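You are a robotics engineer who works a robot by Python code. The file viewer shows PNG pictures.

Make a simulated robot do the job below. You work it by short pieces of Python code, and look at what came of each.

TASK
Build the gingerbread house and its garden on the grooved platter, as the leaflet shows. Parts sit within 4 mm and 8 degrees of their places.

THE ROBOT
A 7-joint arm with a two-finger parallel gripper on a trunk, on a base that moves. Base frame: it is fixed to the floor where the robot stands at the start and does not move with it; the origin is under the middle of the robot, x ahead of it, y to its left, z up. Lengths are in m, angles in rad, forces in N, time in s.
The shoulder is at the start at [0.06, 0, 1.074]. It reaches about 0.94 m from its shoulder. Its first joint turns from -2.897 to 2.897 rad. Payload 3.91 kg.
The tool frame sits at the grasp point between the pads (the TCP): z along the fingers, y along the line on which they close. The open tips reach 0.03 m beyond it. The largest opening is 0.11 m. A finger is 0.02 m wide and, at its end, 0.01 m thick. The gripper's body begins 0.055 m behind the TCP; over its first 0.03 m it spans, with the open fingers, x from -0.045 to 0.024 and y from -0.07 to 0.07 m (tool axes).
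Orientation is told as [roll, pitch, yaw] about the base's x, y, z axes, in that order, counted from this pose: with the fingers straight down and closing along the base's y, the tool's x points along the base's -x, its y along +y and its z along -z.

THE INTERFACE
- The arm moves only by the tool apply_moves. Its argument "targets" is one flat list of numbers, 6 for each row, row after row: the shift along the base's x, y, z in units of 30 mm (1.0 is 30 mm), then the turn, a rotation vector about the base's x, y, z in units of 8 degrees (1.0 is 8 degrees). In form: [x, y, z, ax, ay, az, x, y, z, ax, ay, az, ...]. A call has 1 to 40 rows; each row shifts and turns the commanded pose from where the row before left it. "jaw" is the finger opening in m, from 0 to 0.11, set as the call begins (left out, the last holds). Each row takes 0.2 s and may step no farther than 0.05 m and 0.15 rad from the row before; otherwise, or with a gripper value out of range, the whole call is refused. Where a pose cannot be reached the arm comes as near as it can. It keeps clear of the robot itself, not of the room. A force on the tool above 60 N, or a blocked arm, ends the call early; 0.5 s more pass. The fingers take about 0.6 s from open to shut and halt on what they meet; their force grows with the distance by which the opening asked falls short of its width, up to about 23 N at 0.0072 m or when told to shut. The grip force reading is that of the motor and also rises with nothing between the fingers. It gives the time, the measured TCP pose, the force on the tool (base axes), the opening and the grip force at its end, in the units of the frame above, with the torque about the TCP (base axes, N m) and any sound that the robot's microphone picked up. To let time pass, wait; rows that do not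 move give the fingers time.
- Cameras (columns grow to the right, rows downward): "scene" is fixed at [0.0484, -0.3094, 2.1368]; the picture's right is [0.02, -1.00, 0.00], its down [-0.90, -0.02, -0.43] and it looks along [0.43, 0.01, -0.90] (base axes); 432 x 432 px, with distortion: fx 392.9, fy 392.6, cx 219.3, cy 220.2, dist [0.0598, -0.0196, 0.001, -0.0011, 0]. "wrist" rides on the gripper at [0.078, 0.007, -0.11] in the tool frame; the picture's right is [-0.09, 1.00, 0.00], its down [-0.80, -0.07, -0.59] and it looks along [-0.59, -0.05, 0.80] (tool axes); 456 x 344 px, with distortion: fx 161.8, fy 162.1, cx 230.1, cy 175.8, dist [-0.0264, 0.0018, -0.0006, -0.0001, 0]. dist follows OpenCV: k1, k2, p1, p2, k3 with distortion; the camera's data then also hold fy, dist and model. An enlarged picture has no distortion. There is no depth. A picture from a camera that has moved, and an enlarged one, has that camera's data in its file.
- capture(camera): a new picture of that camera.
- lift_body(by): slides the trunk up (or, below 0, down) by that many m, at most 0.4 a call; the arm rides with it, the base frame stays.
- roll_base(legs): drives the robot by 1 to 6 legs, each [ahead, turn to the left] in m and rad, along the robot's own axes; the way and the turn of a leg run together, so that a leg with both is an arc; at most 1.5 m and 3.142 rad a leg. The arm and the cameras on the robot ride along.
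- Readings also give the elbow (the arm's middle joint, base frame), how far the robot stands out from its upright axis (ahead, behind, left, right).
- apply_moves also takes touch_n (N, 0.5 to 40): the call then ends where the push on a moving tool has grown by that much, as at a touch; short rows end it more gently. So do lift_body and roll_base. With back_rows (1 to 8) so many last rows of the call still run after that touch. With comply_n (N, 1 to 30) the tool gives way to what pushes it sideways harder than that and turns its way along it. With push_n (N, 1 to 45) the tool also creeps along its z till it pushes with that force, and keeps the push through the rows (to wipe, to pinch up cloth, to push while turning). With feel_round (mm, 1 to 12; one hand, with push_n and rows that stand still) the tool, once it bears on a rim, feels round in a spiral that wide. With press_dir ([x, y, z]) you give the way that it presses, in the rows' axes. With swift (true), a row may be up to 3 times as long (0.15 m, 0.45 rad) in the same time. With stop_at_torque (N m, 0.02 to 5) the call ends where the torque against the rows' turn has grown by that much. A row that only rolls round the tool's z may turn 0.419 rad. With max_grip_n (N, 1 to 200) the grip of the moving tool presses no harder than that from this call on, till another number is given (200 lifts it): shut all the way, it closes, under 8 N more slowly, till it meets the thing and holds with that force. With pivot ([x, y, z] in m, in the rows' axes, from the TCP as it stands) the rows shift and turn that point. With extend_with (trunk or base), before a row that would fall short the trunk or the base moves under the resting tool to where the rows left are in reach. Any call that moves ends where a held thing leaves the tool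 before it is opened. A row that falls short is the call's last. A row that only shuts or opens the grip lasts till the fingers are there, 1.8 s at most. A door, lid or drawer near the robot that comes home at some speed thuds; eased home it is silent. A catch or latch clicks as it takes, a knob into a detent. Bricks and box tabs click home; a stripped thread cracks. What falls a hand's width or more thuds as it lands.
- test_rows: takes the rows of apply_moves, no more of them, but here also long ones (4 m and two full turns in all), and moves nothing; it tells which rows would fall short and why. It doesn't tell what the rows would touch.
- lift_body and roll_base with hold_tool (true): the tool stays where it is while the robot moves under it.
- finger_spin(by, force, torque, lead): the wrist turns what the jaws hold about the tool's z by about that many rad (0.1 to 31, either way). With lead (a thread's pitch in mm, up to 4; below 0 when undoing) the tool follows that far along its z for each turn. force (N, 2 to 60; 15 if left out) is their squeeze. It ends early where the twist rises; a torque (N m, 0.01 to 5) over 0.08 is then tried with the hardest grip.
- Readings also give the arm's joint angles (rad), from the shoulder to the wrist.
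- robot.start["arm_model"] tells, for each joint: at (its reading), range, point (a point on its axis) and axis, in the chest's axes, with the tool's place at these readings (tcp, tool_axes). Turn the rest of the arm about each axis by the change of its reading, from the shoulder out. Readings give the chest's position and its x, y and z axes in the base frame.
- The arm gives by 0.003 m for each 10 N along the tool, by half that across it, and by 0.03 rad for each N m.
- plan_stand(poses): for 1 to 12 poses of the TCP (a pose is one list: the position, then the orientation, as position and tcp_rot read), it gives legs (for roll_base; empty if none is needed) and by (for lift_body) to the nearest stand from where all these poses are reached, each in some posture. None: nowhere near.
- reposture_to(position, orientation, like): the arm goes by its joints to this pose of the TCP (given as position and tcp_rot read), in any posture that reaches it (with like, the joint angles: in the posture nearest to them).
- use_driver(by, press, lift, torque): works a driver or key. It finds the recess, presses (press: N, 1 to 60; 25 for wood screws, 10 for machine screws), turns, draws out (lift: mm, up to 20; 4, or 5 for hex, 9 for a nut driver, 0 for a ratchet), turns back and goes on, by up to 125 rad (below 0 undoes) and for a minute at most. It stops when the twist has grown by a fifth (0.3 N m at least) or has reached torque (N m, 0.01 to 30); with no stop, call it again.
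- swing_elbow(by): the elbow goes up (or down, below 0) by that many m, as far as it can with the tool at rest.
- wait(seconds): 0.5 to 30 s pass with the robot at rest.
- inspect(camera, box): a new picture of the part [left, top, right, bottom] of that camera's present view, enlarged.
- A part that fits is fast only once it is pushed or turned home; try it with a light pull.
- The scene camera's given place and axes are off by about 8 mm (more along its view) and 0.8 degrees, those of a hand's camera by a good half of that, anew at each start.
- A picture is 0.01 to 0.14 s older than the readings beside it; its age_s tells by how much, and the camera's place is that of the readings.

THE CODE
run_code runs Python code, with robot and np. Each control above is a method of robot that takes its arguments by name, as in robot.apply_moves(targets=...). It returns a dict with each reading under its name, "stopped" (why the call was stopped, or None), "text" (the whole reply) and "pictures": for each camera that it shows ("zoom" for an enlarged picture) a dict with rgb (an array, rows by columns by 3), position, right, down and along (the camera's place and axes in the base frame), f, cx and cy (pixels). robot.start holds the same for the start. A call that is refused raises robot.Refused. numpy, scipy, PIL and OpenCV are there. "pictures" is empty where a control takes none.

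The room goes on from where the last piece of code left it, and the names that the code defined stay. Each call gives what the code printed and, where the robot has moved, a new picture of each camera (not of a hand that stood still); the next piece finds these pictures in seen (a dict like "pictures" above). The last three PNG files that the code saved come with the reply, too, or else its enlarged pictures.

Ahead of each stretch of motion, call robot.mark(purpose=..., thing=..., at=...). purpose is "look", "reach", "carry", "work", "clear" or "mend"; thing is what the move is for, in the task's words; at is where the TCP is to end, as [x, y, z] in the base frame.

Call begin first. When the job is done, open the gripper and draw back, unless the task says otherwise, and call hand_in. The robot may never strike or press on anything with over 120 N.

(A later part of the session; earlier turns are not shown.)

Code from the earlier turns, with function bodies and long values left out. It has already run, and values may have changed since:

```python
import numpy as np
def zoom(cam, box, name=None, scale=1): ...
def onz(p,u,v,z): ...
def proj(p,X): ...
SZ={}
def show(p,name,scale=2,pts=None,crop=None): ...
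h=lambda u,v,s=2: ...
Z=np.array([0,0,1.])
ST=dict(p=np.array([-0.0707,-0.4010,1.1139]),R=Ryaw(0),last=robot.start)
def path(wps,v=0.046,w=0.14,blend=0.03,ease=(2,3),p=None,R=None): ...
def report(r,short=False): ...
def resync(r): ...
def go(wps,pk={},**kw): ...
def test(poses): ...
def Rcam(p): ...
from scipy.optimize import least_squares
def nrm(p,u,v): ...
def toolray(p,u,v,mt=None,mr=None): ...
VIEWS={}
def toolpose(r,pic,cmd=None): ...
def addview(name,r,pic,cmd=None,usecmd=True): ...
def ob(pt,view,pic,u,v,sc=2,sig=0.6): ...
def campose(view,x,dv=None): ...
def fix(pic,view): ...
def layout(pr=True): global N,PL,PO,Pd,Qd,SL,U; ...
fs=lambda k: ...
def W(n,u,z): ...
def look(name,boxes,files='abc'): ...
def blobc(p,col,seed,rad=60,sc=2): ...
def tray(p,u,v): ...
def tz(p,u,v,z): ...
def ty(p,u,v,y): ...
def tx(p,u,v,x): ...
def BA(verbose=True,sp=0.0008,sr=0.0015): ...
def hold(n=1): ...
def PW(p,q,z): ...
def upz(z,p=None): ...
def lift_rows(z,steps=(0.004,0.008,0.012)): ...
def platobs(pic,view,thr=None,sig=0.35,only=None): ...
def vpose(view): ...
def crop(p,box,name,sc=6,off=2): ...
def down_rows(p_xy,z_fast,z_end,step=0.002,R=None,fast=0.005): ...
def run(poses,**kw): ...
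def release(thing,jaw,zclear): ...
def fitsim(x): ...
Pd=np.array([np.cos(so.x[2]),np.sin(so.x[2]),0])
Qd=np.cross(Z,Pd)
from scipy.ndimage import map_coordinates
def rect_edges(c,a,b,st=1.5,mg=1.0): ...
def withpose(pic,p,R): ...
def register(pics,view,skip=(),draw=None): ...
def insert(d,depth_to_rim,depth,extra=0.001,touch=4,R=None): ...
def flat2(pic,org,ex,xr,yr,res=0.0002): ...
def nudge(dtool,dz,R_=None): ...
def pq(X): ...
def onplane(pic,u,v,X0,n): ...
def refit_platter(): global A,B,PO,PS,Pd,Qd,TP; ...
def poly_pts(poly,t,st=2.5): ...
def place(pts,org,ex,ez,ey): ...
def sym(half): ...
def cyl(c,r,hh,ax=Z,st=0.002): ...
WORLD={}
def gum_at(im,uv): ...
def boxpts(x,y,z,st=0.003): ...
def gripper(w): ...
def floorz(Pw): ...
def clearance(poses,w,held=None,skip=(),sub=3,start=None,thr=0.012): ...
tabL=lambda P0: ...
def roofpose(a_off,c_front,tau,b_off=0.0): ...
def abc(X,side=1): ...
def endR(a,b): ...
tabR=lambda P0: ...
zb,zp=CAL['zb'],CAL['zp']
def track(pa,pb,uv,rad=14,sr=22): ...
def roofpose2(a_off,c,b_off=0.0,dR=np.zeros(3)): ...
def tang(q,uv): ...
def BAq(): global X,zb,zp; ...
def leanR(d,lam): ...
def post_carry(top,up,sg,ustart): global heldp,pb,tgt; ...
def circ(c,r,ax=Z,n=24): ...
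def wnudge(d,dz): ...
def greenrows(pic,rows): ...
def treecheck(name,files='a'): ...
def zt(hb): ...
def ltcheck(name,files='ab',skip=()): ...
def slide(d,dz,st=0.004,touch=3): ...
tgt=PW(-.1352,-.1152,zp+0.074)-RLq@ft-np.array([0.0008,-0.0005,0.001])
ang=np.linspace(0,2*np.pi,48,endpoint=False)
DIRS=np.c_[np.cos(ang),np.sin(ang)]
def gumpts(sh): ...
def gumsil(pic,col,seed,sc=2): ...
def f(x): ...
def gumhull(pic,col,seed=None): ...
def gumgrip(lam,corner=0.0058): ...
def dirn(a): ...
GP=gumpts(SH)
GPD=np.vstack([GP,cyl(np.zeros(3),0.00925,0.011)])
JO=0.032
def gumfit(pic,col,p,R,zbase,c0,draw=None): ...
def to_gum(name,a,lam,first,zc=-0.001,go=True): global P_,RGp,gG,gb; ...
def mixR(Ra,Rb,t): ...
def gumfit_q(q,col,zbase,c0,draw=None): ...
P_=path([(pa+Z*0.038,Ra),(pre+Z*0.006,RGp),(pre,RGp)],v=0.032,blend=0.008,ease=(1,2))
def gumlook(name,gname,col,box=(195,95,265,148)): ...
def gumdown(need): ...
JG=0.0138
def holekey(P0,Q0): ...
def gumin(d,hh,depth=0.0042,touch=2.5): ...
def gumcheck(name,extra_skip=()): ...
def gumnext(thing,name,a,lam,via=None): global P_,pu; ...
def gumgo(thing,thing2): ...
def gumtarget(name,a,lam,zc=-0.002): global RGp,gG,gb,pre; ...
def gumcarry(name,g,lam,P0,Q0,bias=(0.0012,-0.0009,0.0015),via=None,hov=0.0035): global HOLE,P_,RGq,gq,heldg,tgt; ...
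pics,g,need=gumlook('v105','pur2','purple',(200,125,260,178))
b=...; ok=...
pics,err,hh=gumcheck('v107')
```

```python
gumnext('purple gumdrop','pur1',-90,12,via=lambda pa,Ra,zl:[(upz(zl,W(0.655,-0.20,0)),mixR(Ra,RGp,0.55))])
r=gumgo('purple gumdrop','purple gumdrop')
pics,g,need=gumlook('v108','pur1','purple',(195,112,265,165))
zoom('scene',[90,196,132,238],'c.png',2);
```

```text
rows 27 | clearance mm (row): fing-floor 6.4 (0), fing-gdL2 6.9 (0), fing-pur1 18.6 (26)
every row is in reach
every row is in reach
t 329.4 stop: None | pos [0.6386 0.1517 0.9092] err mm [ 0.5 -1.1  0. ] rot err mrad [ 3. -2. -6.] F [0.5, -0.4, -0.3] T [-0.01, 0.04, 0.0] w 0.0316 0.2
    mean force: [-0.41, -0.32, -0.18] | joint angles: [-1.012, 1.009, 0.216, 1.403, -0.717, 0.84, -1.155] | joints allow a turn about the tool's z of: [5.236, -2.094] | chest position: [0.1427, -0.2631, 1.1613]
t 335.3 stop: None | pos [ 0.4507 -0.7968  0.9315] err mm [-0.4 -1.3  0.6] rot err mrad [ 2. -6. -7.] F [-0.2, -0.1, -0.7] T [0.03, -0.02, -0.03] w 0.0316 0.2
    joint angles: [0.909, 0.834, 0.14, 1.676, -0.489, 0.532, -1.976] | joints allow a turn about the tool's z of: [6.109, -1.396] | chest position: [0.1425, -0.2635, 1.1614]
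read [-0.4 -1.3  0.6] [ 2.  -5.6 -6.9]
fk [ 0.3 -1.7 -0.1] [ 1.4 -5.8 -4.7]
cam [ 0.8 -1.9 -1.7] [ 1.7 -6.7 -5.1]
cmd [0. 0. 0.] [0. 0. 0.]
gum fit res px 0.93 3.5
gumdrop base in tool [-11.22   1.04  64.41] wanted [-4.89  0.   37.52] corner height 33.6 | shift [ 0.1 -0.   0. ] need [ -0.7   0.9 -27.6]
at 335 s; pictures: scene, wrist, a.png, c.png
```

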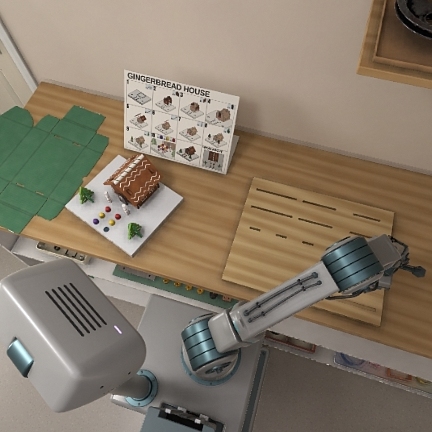

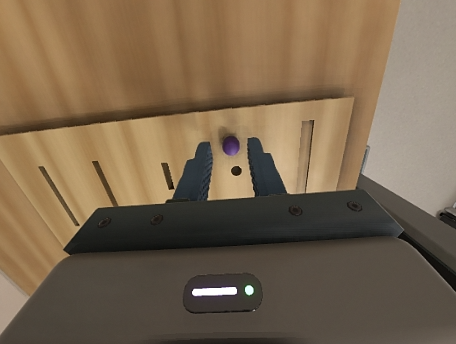

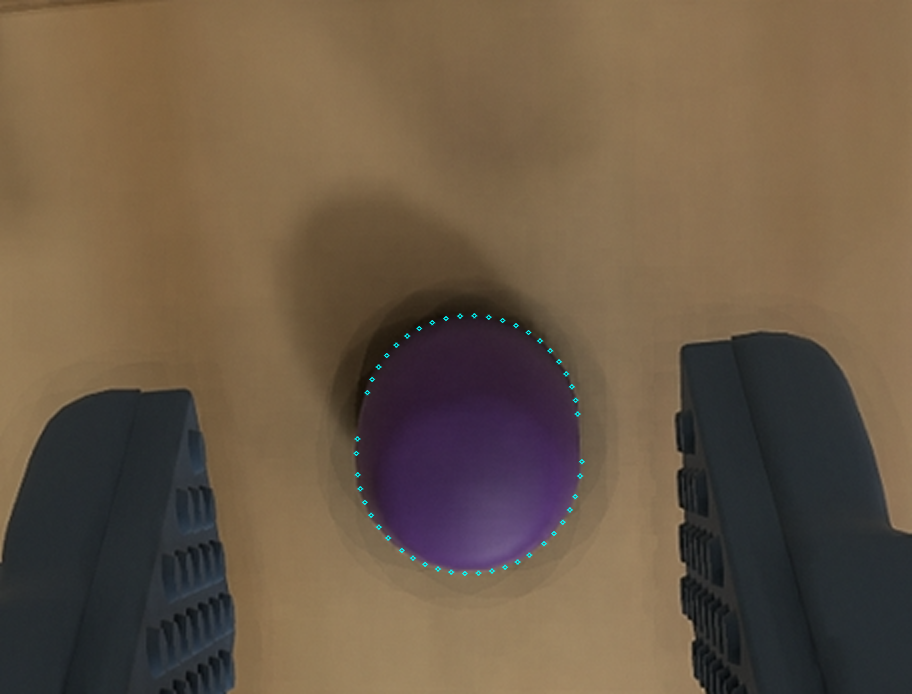

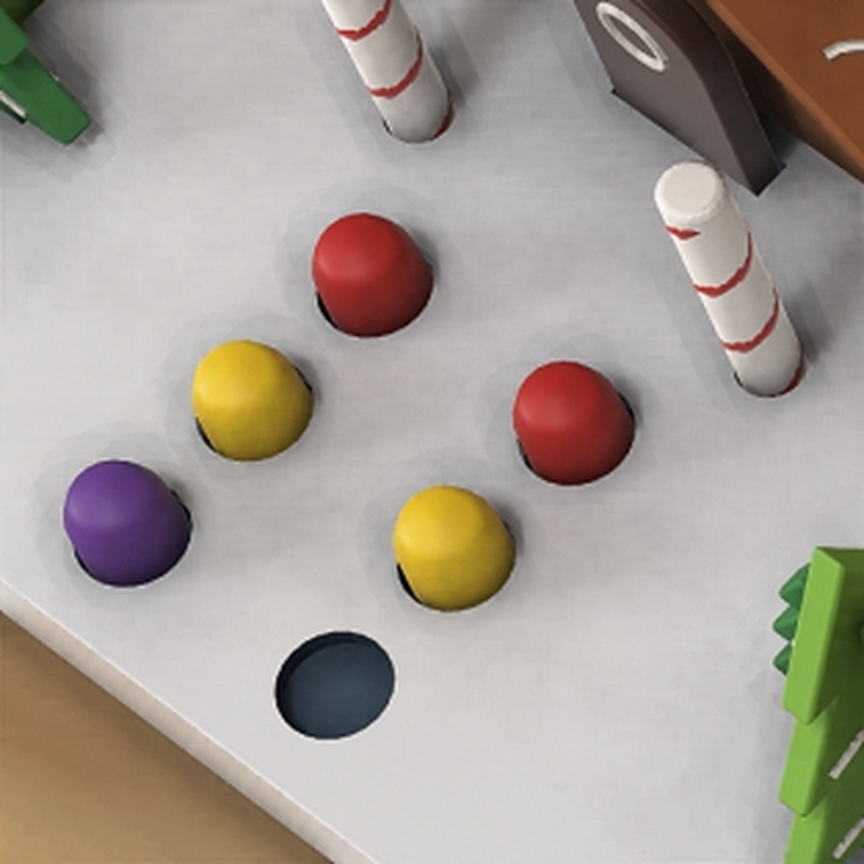

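```python
r=gumdown(need*[0.6,0.6,1]+Z*0.0002)
r=run(hold(1),jaw=JG)
pics,g,need=gumlook('v109','pur1','purple',(200,125,260,178))
SZ['gd']=zoom('scene',[88,210,118,240],'c.png',2)
```

```text
t 336.6 stop: None | pos [ 0.4529 -0.7965  0.903 ] err mm [ 2.2 -1.5 -0.4] rot err mrad [ 2. -6. -7.] F [0.6, 0.4, -0.5] T [-0.03, -0.01, 0.01] w 0.0316 0.2
    joint angles: [0.894, 0.887, 0.119, 1.667, -0.506, 0.487, -1.953] | joints allow a turn about the tool's z of: [6.109, -1.396] | chest position: [0.1425, -0.2636, 1.1614]
t 337.4 stop: None | pos [ 0.4501 -0.7972  0.9038] err mm [-0.6 -2.2  0.4] rot err mrad [ 2. -6. -7.] F [0.8, 0.0, 0.2] T [-0.02, -0.03, 0.02] w 0.0176 11.3
    mean force: [0.47, -0.47, 0.2] | joint angles: [0.895, 0.887, 0.119, 1.667, -0.506, 0.485, -1.955] | joints allow a turn about the tool's z of: [6.109, -1.396] | chest position: [0.1425, -0.2635, 1.1614]
read [-0.6 -2.2  0.4] [ 2.  -5.6 -6.9]
fk [ 0.5 -2.7 -0. ] [ 0.2 -6.9 -3.2]
cam [ 1.6 -2.4 -0.3] [ 2.  -5.9 -4.9]
cmd [0. 0. 0.] [0. 0. 0.]
gum fit res px 0.99 9.7
gumdrop base in tool [-5.01 -0.05 38.11] wanted [-4.89  0.   37.52] corner height 6.6 | shift [ 0.7 -1.3  0. ] need [ 0.1 -0.  -0.6]
at 337 s; pictures: scene, wrist, a.png, c.png
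```

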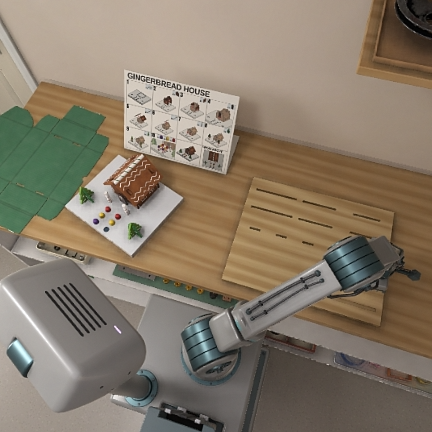

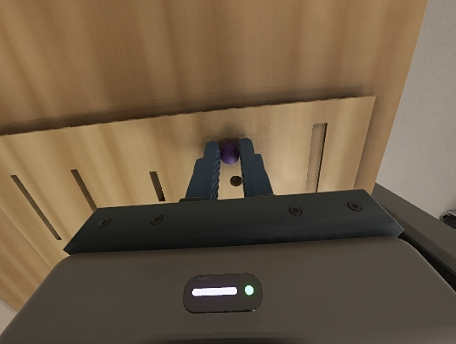

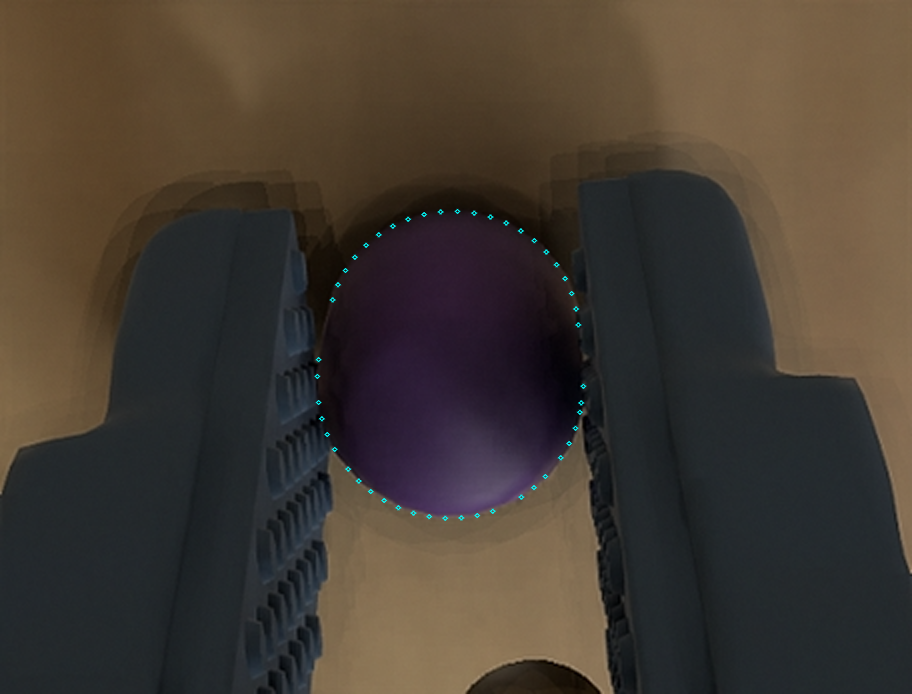

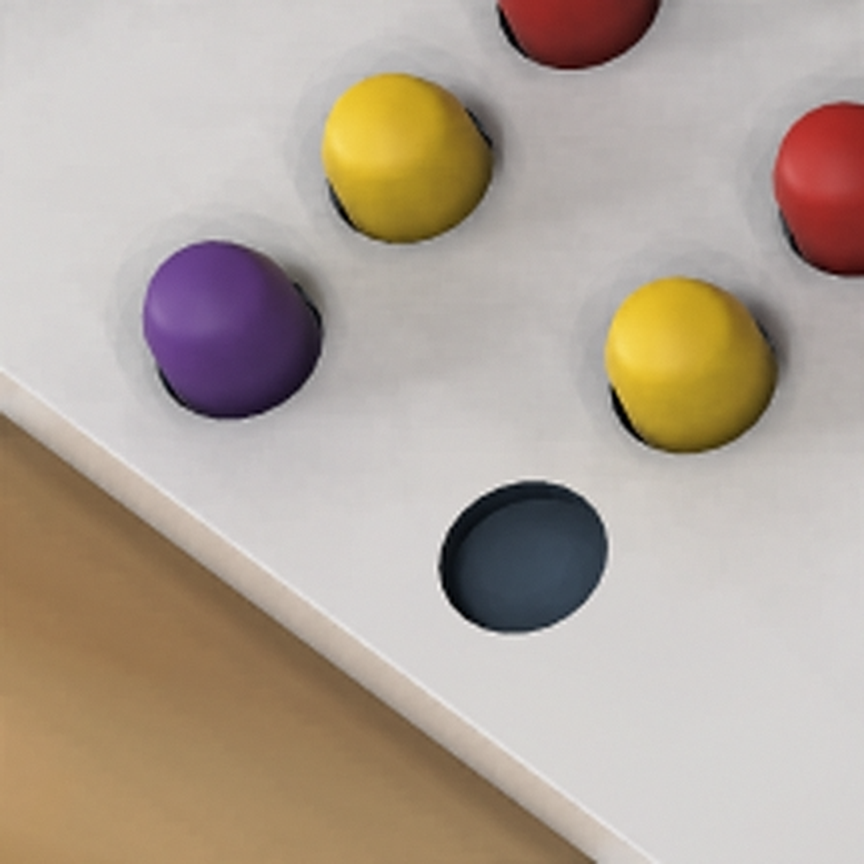

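```python
b,ok=gumcarry('pur1',g,12,-.185,-.024,bias=(0.0006,-0.0008,0.0003),via=lambda pa,Ra,R,zl:[(upz(zl,W(0.655,-0.20,0)),mixR(Ra,R,0.45))])
assert ok and min(v[0] for k,v in b.items() if k[1]!='floor')>0.007
robot.mark(purpose='carry',thing='purple gumdrop',at=list(tgt-Z*0.0085))
r=run(P_)
pics,err,hh=gumcheck('v110')
zL=zoom('wrist',[150,95,210,180],'b.png',2)
```

```text
rows 28 | clearance mm (row): held-floor 3.2 (27), fing-floor 10.1 (27), fing-gdR1 12.1 (27), held-gdR1 12.5 (27)
every row is in reach
every row is in reach
t 343.4 stop: None | pos [0.6133 0.1114 0.9168] err mm [-0.2 -0.2  0.3] rot err mrad [ -1.   1. -10.] F [0.1, 0.3, -0.5] T [-0.03, -0.03, -0.01] w 0.0175 11.6
    joint angles: [-0.85, 0.92, 0.353, 1.604, -0.742, 0.761, -1.152] | joints allow a turn about the tool's z of: [5.411, -2.094] | chest position: [0.143, -0.263, 1.1614]
read [-0.2 -0.2  0.3] [ -0.6   0.9 -10.2]
fk [ 0.3 -0.6 -0.1] [ 0.2  0.4 -7.6]
cam [1.8 2.3 1.2] [ 2.1  0.6 -6.9]
cmd [0. 0. 0.] [0. 0. 0.]
reg n 41 med res mm 0.072 dx [ -2.16   2.32 -15.84   0.02  -0.03  -0.     0.35] | actual-cmd [ -1.53   2.87 -15.36] [ 0.6  0.6 -8.2]
base [-188.87  -22.21  -12.17] err P,Q [ 3.87 -1.79] corner -5.6
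at 343 s; pictures: scene, wrist, a.png, b.png
```

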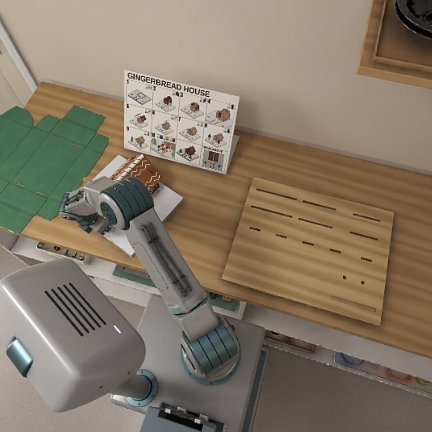

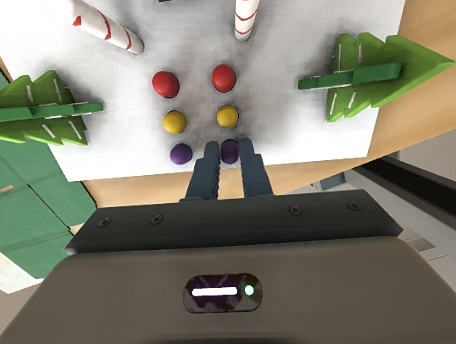

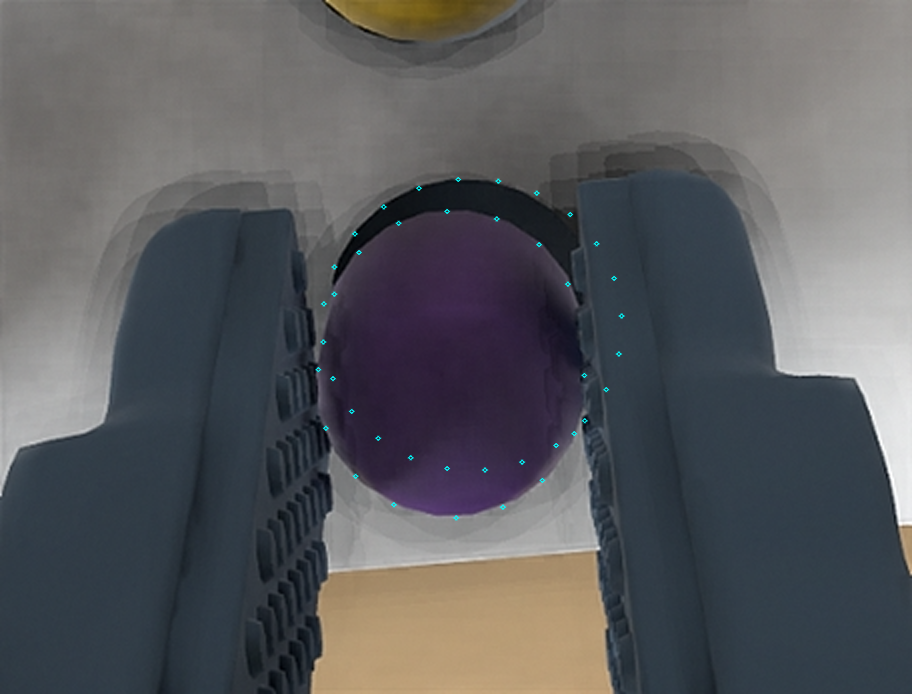

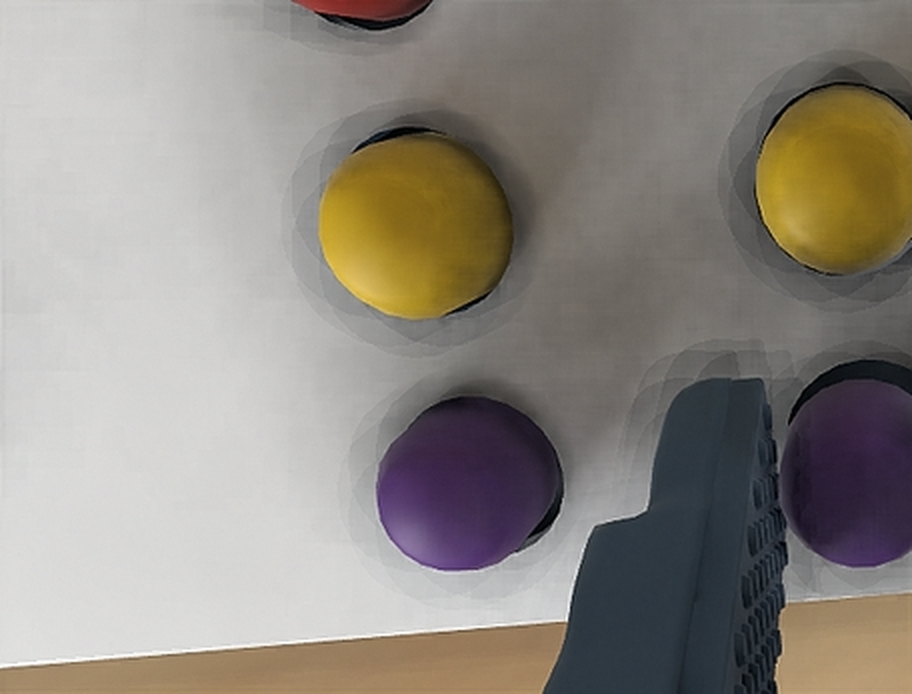

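```python
def arcfit(pic,view,a0=-55,a1=45):
    V=VIEWS[view]; q=withpose(pic,V['p'],V['R']); im=pic['rgb'].astype(float)[...,0]; c=PW(*HOLE,zp); pts=[]
    for it in range(2):
        pts=[]
        for a in np.radians(np.arange(a0,a1+1,3)):
            e=np.cos(a)*Pd-np.sin(a)*Qd; rs=np.arange(0.0135,0.008,-0.00002)
            uv=proj(q,c+rs[:,None]*e); g_=map_coordinates(im,[uv[:,1],uv[:,0]],order=1)
            k=np.where(g_<34)[0]
            if len(k) and k[0]>20:
                k=k[0]; hi=g_[max(0,k-20)]; lo=g_[min(len(g_)-1,k+8)]; m=(hi+lo)/2; j=k-20+np.where(g_[k-20:k+9]<m)[0][0]; pts.append(c+rs[j]*e)
        pts=np.array(pts)
        so=least_squares(lambda x:(np.linalg.norm(pts[:,:2]-x,axis=1)-0.0101)*1000,c[:2],x_scale=0.001,loss='cauchy',f_scale=0.15); c=np.r_[so.x,zp]
    b=V['p']+V['R']@gq; err=c-b
    ring=proj(q,np.array([c+0.0101*(np.cos(a)*Pd+np.sin(a)*Qd) for a in ang[::2]])); show(pic,'a.png',2,np.vstack([ring,proj(q,pts)]))
    print('n',len(pts),'res',np.round(np.median(np.abs(so.fun)),3),'hole seen at',pq(c),'base',pq(b),'err P,Q',np.round([err@Pd*1000,err@Qd*1000],2))
    return np.r_[err[:2],0],b[2]-zp,c
err,hh,c=arcfit(pics['g'],'v110')
V=VIEWS['v110']; dp=PW(*HOLE,zp)-c; q=withpose(zL,V['p']+dp,V['R'])
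pts=[]
for P0,Q0 in ((-.155,.024),(-.185,.024)):
    uv=proj(q,GP[GP[:,2]>0.008]+PW(P0,Q0,zp-0.005)); pts.append(uv[(uv@DIRS.T).argmax(0)][::2]); pts.append(proj(q,np.array([PW(P0+.01015*np.cos(a),Q0+.01015*np.sin(a),zp) for a in ang[::3]])))
show(zL,'b.png',2,np.vstack(pts))
q=fs('gd'); pts=[]
for P0,Q0 in ((-.155,.024),(-.185,.024),(-.155,-.024)):
    uv=proj(q,GP[GP[:,2]>0.008]+PW(P0,Q0,zp-0.005)); pts.append(uv[(uv@DIRS.T).argmax(0)][::2]); pts.append(proj(q,np.array([PW(P0+.01015*np.cos(a),Q0+.01015*np.sin(a),zp) for a in ang[::3]])))
show(q,'c.png',2,np.vstack(pts))
```

```text
n 34 res 0.029 hole seen at [-185.19  -23.71    0.  ] base [-185.78  -22.88    3.68] err P,Q [ 0.59 -0.83]
at 343 s; pictures: a.png, b.png, c.png
```

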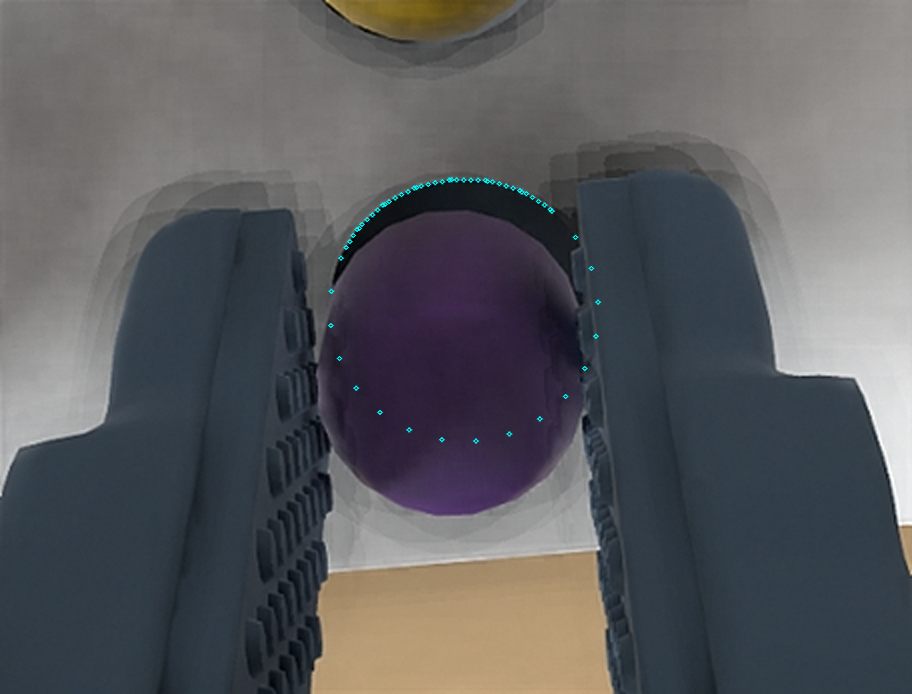

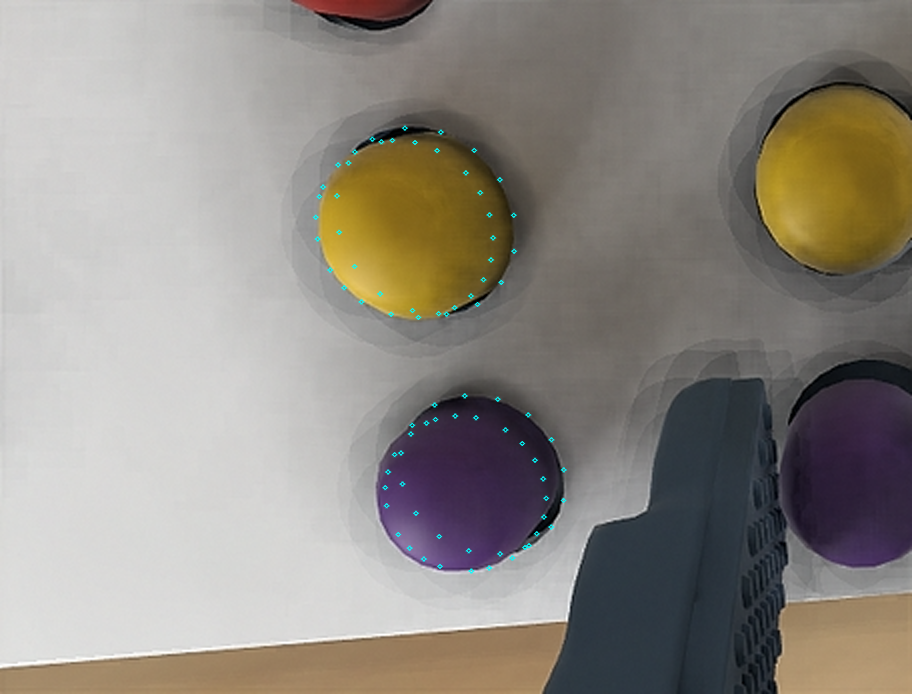

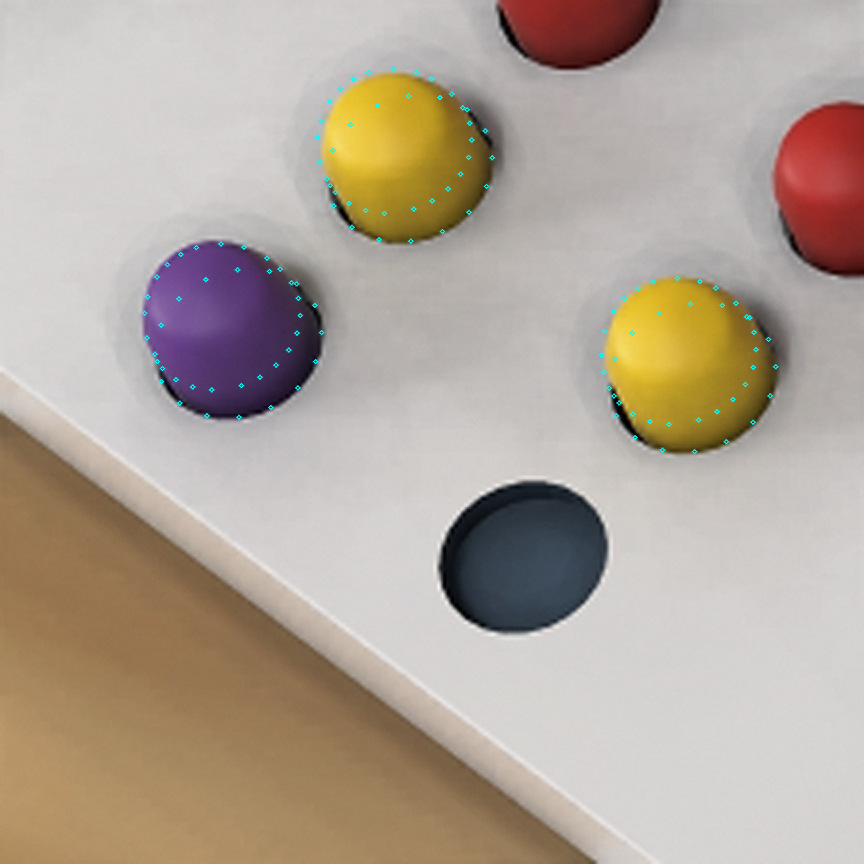

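```python
r=wnudge(err*0.7,0.002)
pics=look('v111',{'g':[200,125,260,178]},'')
err,hh,c=arcfit(pics['g'],'v111',-50,40)
```

```text
t 343.8 stop: None | pos [0.6135 0.1119 0.9152] err mm [-0.   1.1  0.7] rot err mrad [ 2.  1. -9.] F [0.6, -1.2, -0.3] T [0.0, -0.01, -0.02] w 0.0175 11.9
    joint angles: [-0.85, 0.922, 0.351, 1.606, -0.742, 0.757, -1.152] | joints allow a turn about the tool's z of: [5.411, -2.094] | chest position: [0.1429, -0.263, 1.1614]
read [-0.   1.1  0.7] [ 1.6  0.6 -8.8]
fk [-0.  -0.7  0.2] [ 0.3  1.7 -7.5]
cam [1.9 1.8 1.7] [ 1.6  1.6 -7.4]
cmd [0. 0. 0.] [0. 0. 0.]
n 31 res 0.022 hole seen at [-184.52  -24.34    0.  ] base [-185.53  -23.31    2.07] err P,Q [ 1.   -1.03]
at 344 s; pictures: scene, wrist, a.png
```

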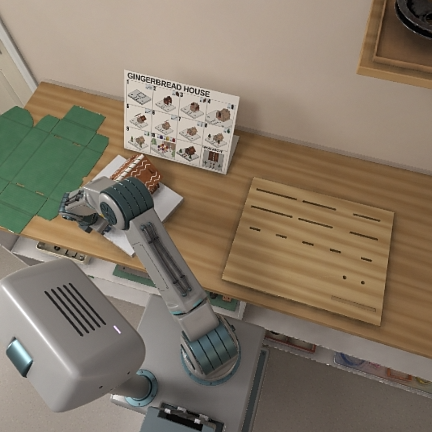

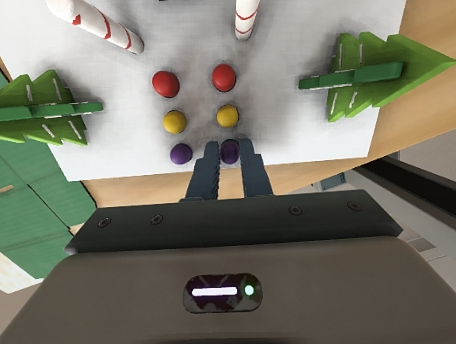

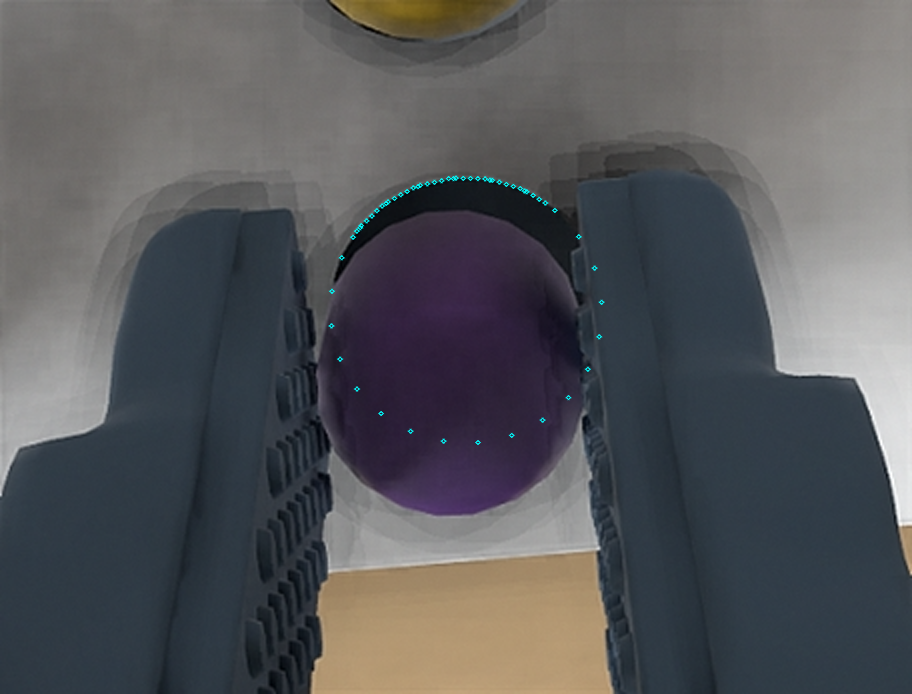

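```python
r=wnudge(err*0.5,0.001)
pics=look('v112',{'g':[200,125,260,178]},'')
err,hh,c=arcfit(pics['g'],'v112',-50,40)
```

```text
t 344.5 stop: None | pos [0.6136 0.1099 0.9125] err mm [-0.  -0.2 -1. ] rot err mrad [ 2.  1. -9.] F [-0.2, 0.3, 0.0] T [0.0, -0.02, 0.01] w 0.0175 10.9
    joint angles: [-0.85, 0.923, 0.349, 1.606, -0.745, 0.754, -1.15] | joints allow a turn about the tool's z of: [5.411, -2.094] | chest position: [0.1429, -0.2631, 1.1614]
read [-0.  -0.2 -1. ] [ 1.6  0.6 -8.8]
fk [ 0.9 -0.5  0.5] [ 0.9 -0.9 -7.8]
cam [ 1.7  0.9 -0.6] [ 1.7  2.6 -8. ]
cmd [0. 0. 0.] [0. 0. 0.]
n 31 res 0.018 hole seen at [-184.59  -24.41    0.  ] base [-184.44  -24.25   -0.14] err P,Q [-0.15 -0.17]
at 345 s; pictures: scene, wrist, a.png
```

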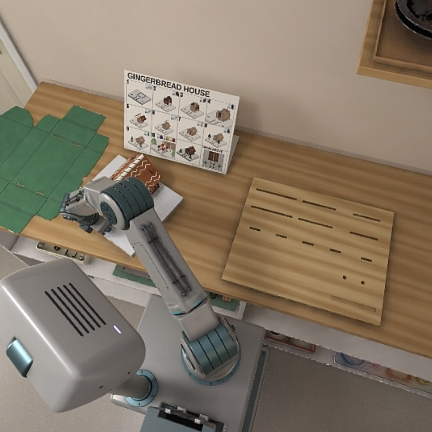

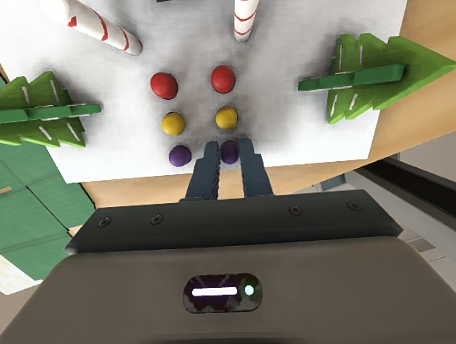

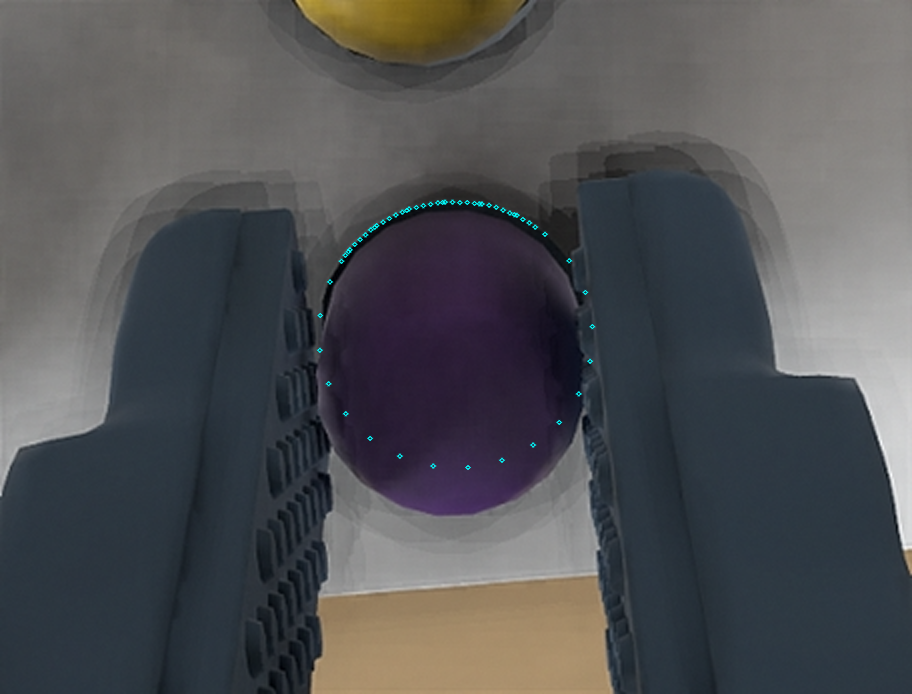

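```python
r=gumin(np.zeros(3),0.0003,depth=0.0058)
pics=look('v113',{'g':[200,125,260,178]},'a')
V=VIEWS['v113']; print(pq(V['p']+V['R']@gq))
```

```text
t 345.6 stop: stopped in row 3: the force on the tool changed by as much as was asked; the commanded pose now lies on the row's line, as far along as the tool got | pos [0.6136 0.1101 0.9113] err mm [-0. -0. -1.] rot err mrad [ 0.  2. -9.] F [0.2, 0.1, -0.2] T [0.0, 0.01, 0.0] w 0.0175 11.6
read [-0. -0. -1.] [ 0.   1.7 -9.2]
fk [ 0.9 -1.   0.2] [ 2.  -0.4 -9.9]
cam [1.5 0.6 0.4] [ 1.   2.3 -7.8]
cmd [0. 0. 0.] [0. 0. 0.]
[-184.36  -24.44   -1.15]
at 346 s; pictures: scene, wrist, a.png
```

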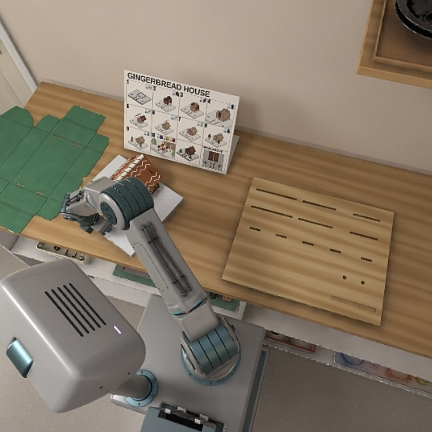

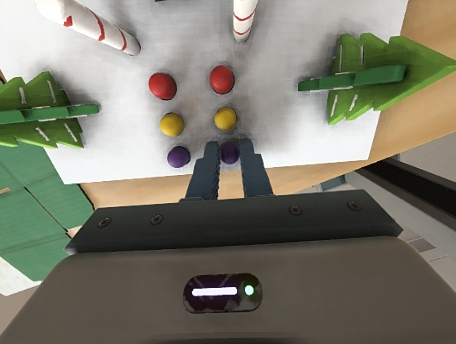

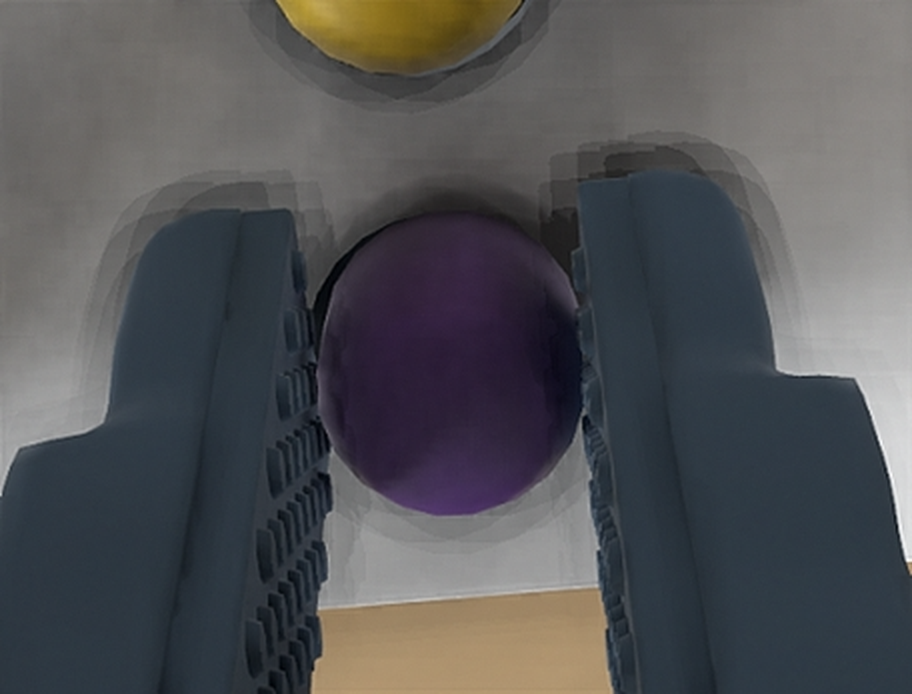

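```python
d=-0.00055*Pd+0.0005*Qd; xy=ST['p']+d; z0=ST['p'][2]
r=run([(upz(z0+0.0004,xy),ST['R']),(upz(z0-0.0006,xy),ST['R']),(upz(z0-0.002,xy),ST['R']),(upz(z0-0.0035,xy),ST['R']),(upz(z0-0.005,xy),ST['R'])],touch_n=2.5)
pics=look('v114',{'g':[200,125,260,178]},'a')
V=VIEWS['v114']; print(pq(V['p']+V['R']@gq))
```

```text
t 347.4 stop: stopped in row 5: the force on the tool changed by as much as was asked; the commanded pose now lies on the row's line, as far along as the tool got | pos [0.6124 0.11   0.908 ] err mm [-1.1 -0.9 -1. ] rot err mrad [ 0.  2. -9.] F [0.2, -0.6, -0.1] T [-0.04, 0.0, 0.01] w 0.0175 11.5
read [-1.1 -0.9 -1. ] [ 0.   1.7 -9.2]
fk [ 0.1 -0.9 -0.9] [ 1.2  1.2 -9.5]
cam [ 1.7  0.7 -1.4] [ 2.6  0.5 -8.9]
cmd [0. 0. 0.] [0. 0. 0.]
[-185.23  -24.41   -5.39]
at 347 s; pictures: scene, wrist, a.png
```

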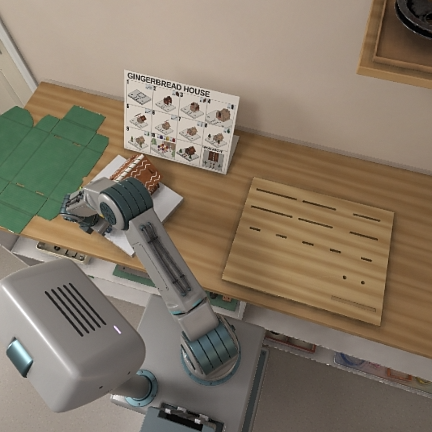

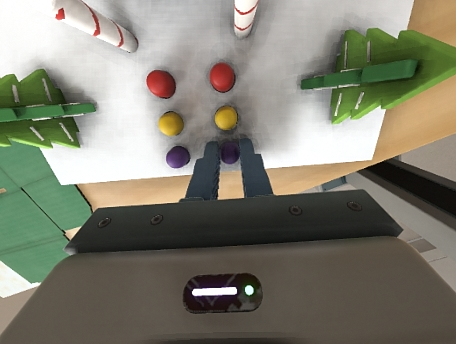

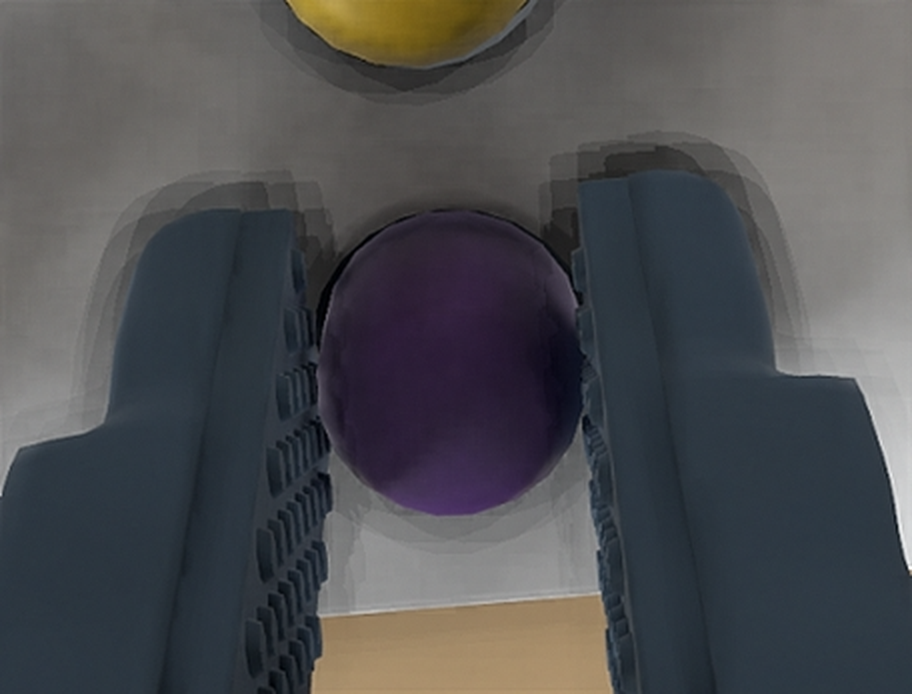

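```python
WORLD['gdR2']=GPD+PW(*HOLE,zp-0.005)
pa,Ra=ST['p'].copy(),ST['R'].copy(); pu=pa+Z*0.04-Pd*0.006; end=W(0.68,-0.10,1.06)
P_=path([(pu,Ra),(PW(-.21,-0.07,1.02),Ra),(end,Ra)],v=0.046,blend=0.012,ease=(3,3))
b=clearance(P_,JO); t=test(P_); print(t['text'][:200])
assert min(v[0] for k,v in b.items() if k[1]!='floor')>0.005 and 'short' not in t['text']
robot.mark(purpose='clear',thing='purple gumdrop',at=list(end))
run(hold(1),jaw=JO)
r=run(P_)
SZ['fin']=zoom('scene',[66,140,186,260],'a.png',2)
SZ['fg']=zoom('scene',[86,192,134,240],'b.png',2)
SZ['fh']=zoom('scene',[100,148,168,216],'c.png',2)
```

```text
rows 14 | clearance mm (row): fing-floor 6.3 (0), fing-gdR2 6.7 (0)
every row is in reach
every row is in reach
t 348.0 stop: None | pos [0.614  0.1105 0.9077] err mm [ 0.5 -0.4 -1.3] rot err mrad [ 0.  2. -9.] F [0.5, -0.2, 0.0] T [-0.01, -0.01, 0.0] w 0.0315 0.1
    mean force: [-0.38, -0.06, 0.46] | joint angles: [-0.853, 0.934, 0.344, 1.606, -0.749, 0.745, -1.145] | joints allow a turn about the tool's z of: [5.411, -2.094] | chest position: [0.1429, -0.2631, 1.1614]
t 351.2 stop: None | pos [ 0.6295 -0.2739  1.0589] err mm [-1.2 -0.6 -1.1] rot err mrad [ 2.  1. -9.] F [0.3, 1.4, -0.5] T [0.0, 0.01, 0.03] w 0.0315 0.1
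    joint angles: [0.049, 0.332, 0.436, 2.173, -0.52, 0.565, -2.011] | joints allow a turn about the tool's z of: [6.283, -1.571] | chest position: [0.1429, -0.2634, 1.1614]
at 351 s; pictures: scene, wrist, a.png, b.png, c.png
```

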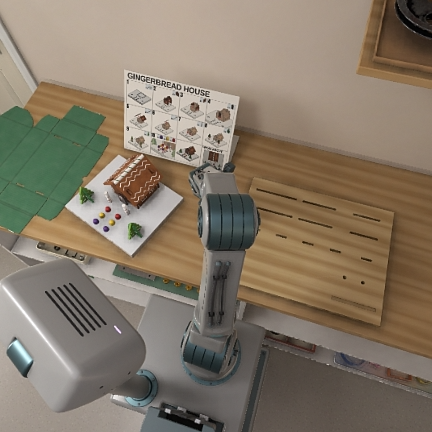

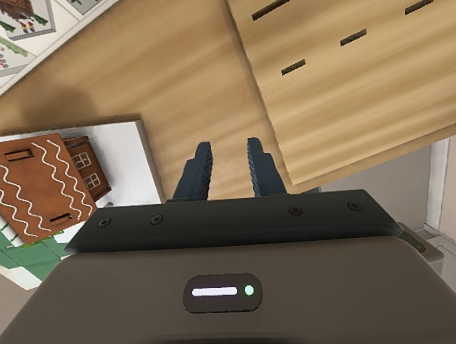

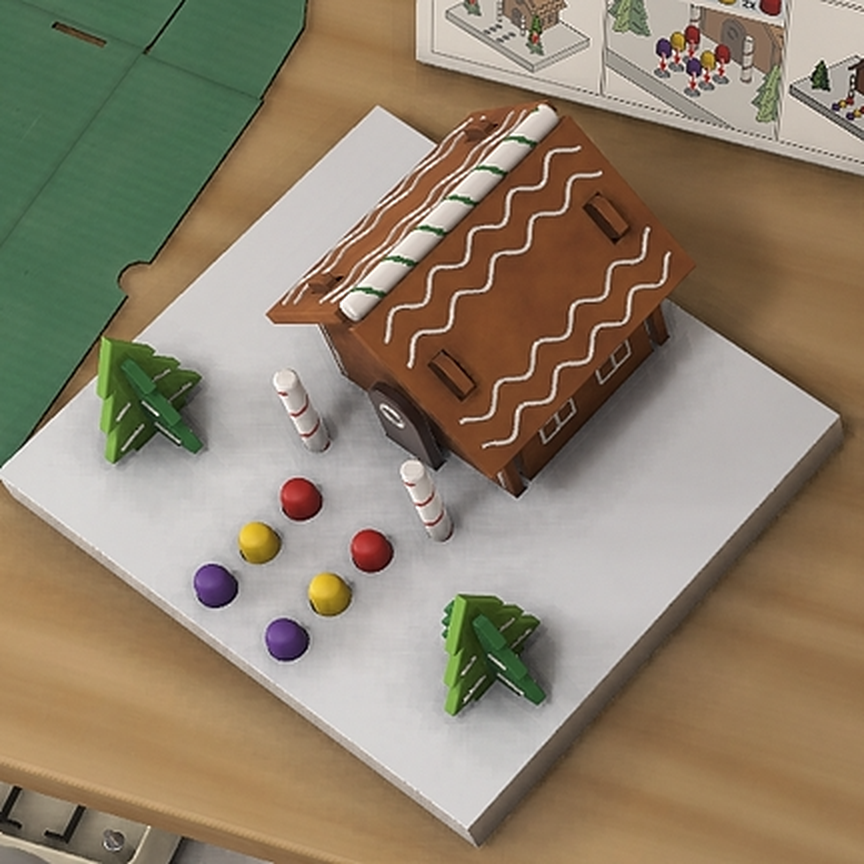

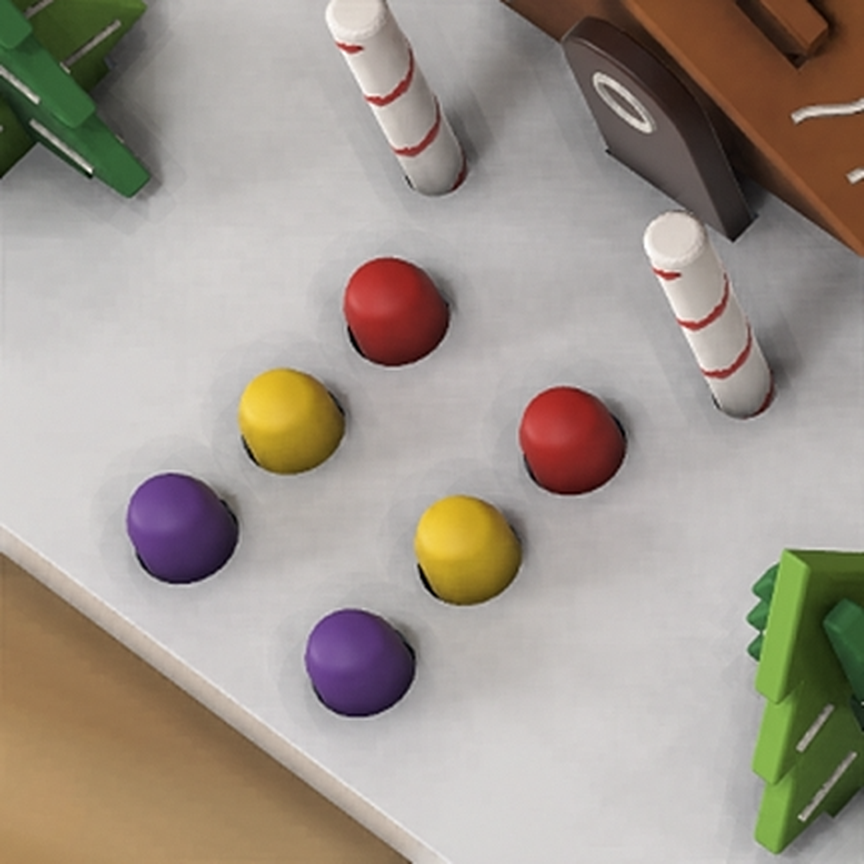

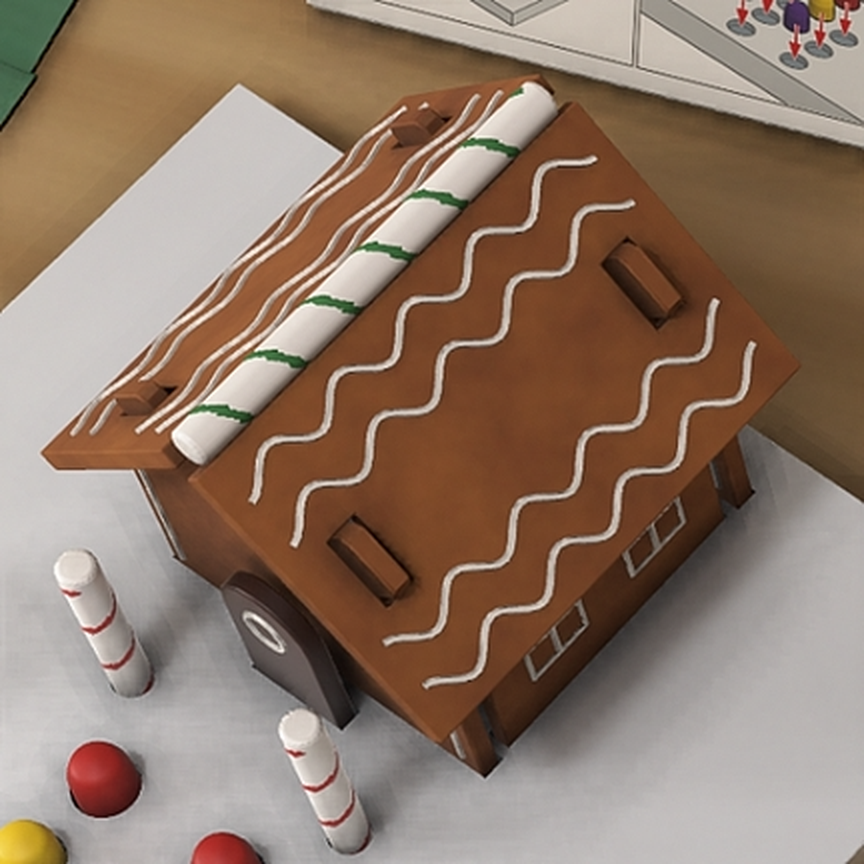

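```python
q=fs('fg'); pts=[]
for P0 in (-.125,-.155,-.185):
    for Q0 in (.024,-.024):
        uv=proj(q,GP[GP[:,2]>0.008]+PW(P0,Q0,zp-0.005)); pts.append(uv[(uv@DIRS.T).argmax(0)][::3])
show(q,'a.png',2,np.vstack(pts))
print('post tops',pq(onz(q,*h(357,17),zp+0.0645)),pq(onz(q,*h(674,237),zp+0.0645)))
q=fs('fin')
print('tree tips',pq(onz(q,*h(106,340),zp+0.0825)),pq(onz(q,*h(461,596),zp+0.0825)))
print('ridge candy ends',pq(onz(fs('fh'),*h(186,445),zp+0.133)))
zoom('scene',[120,66,244,178],'b.png',2);
```

```text
post tops [-96.16  40.09  64.5 ] [-95.05 -42.17  64.5 ]
tree tips [-135.89  114.68   82.5 ] [-135.05 -114.86   82.5 ]
ridge candy ends [-69.15   1.79 133.  ]
at 351 s; pictures: a.png, b.png
```

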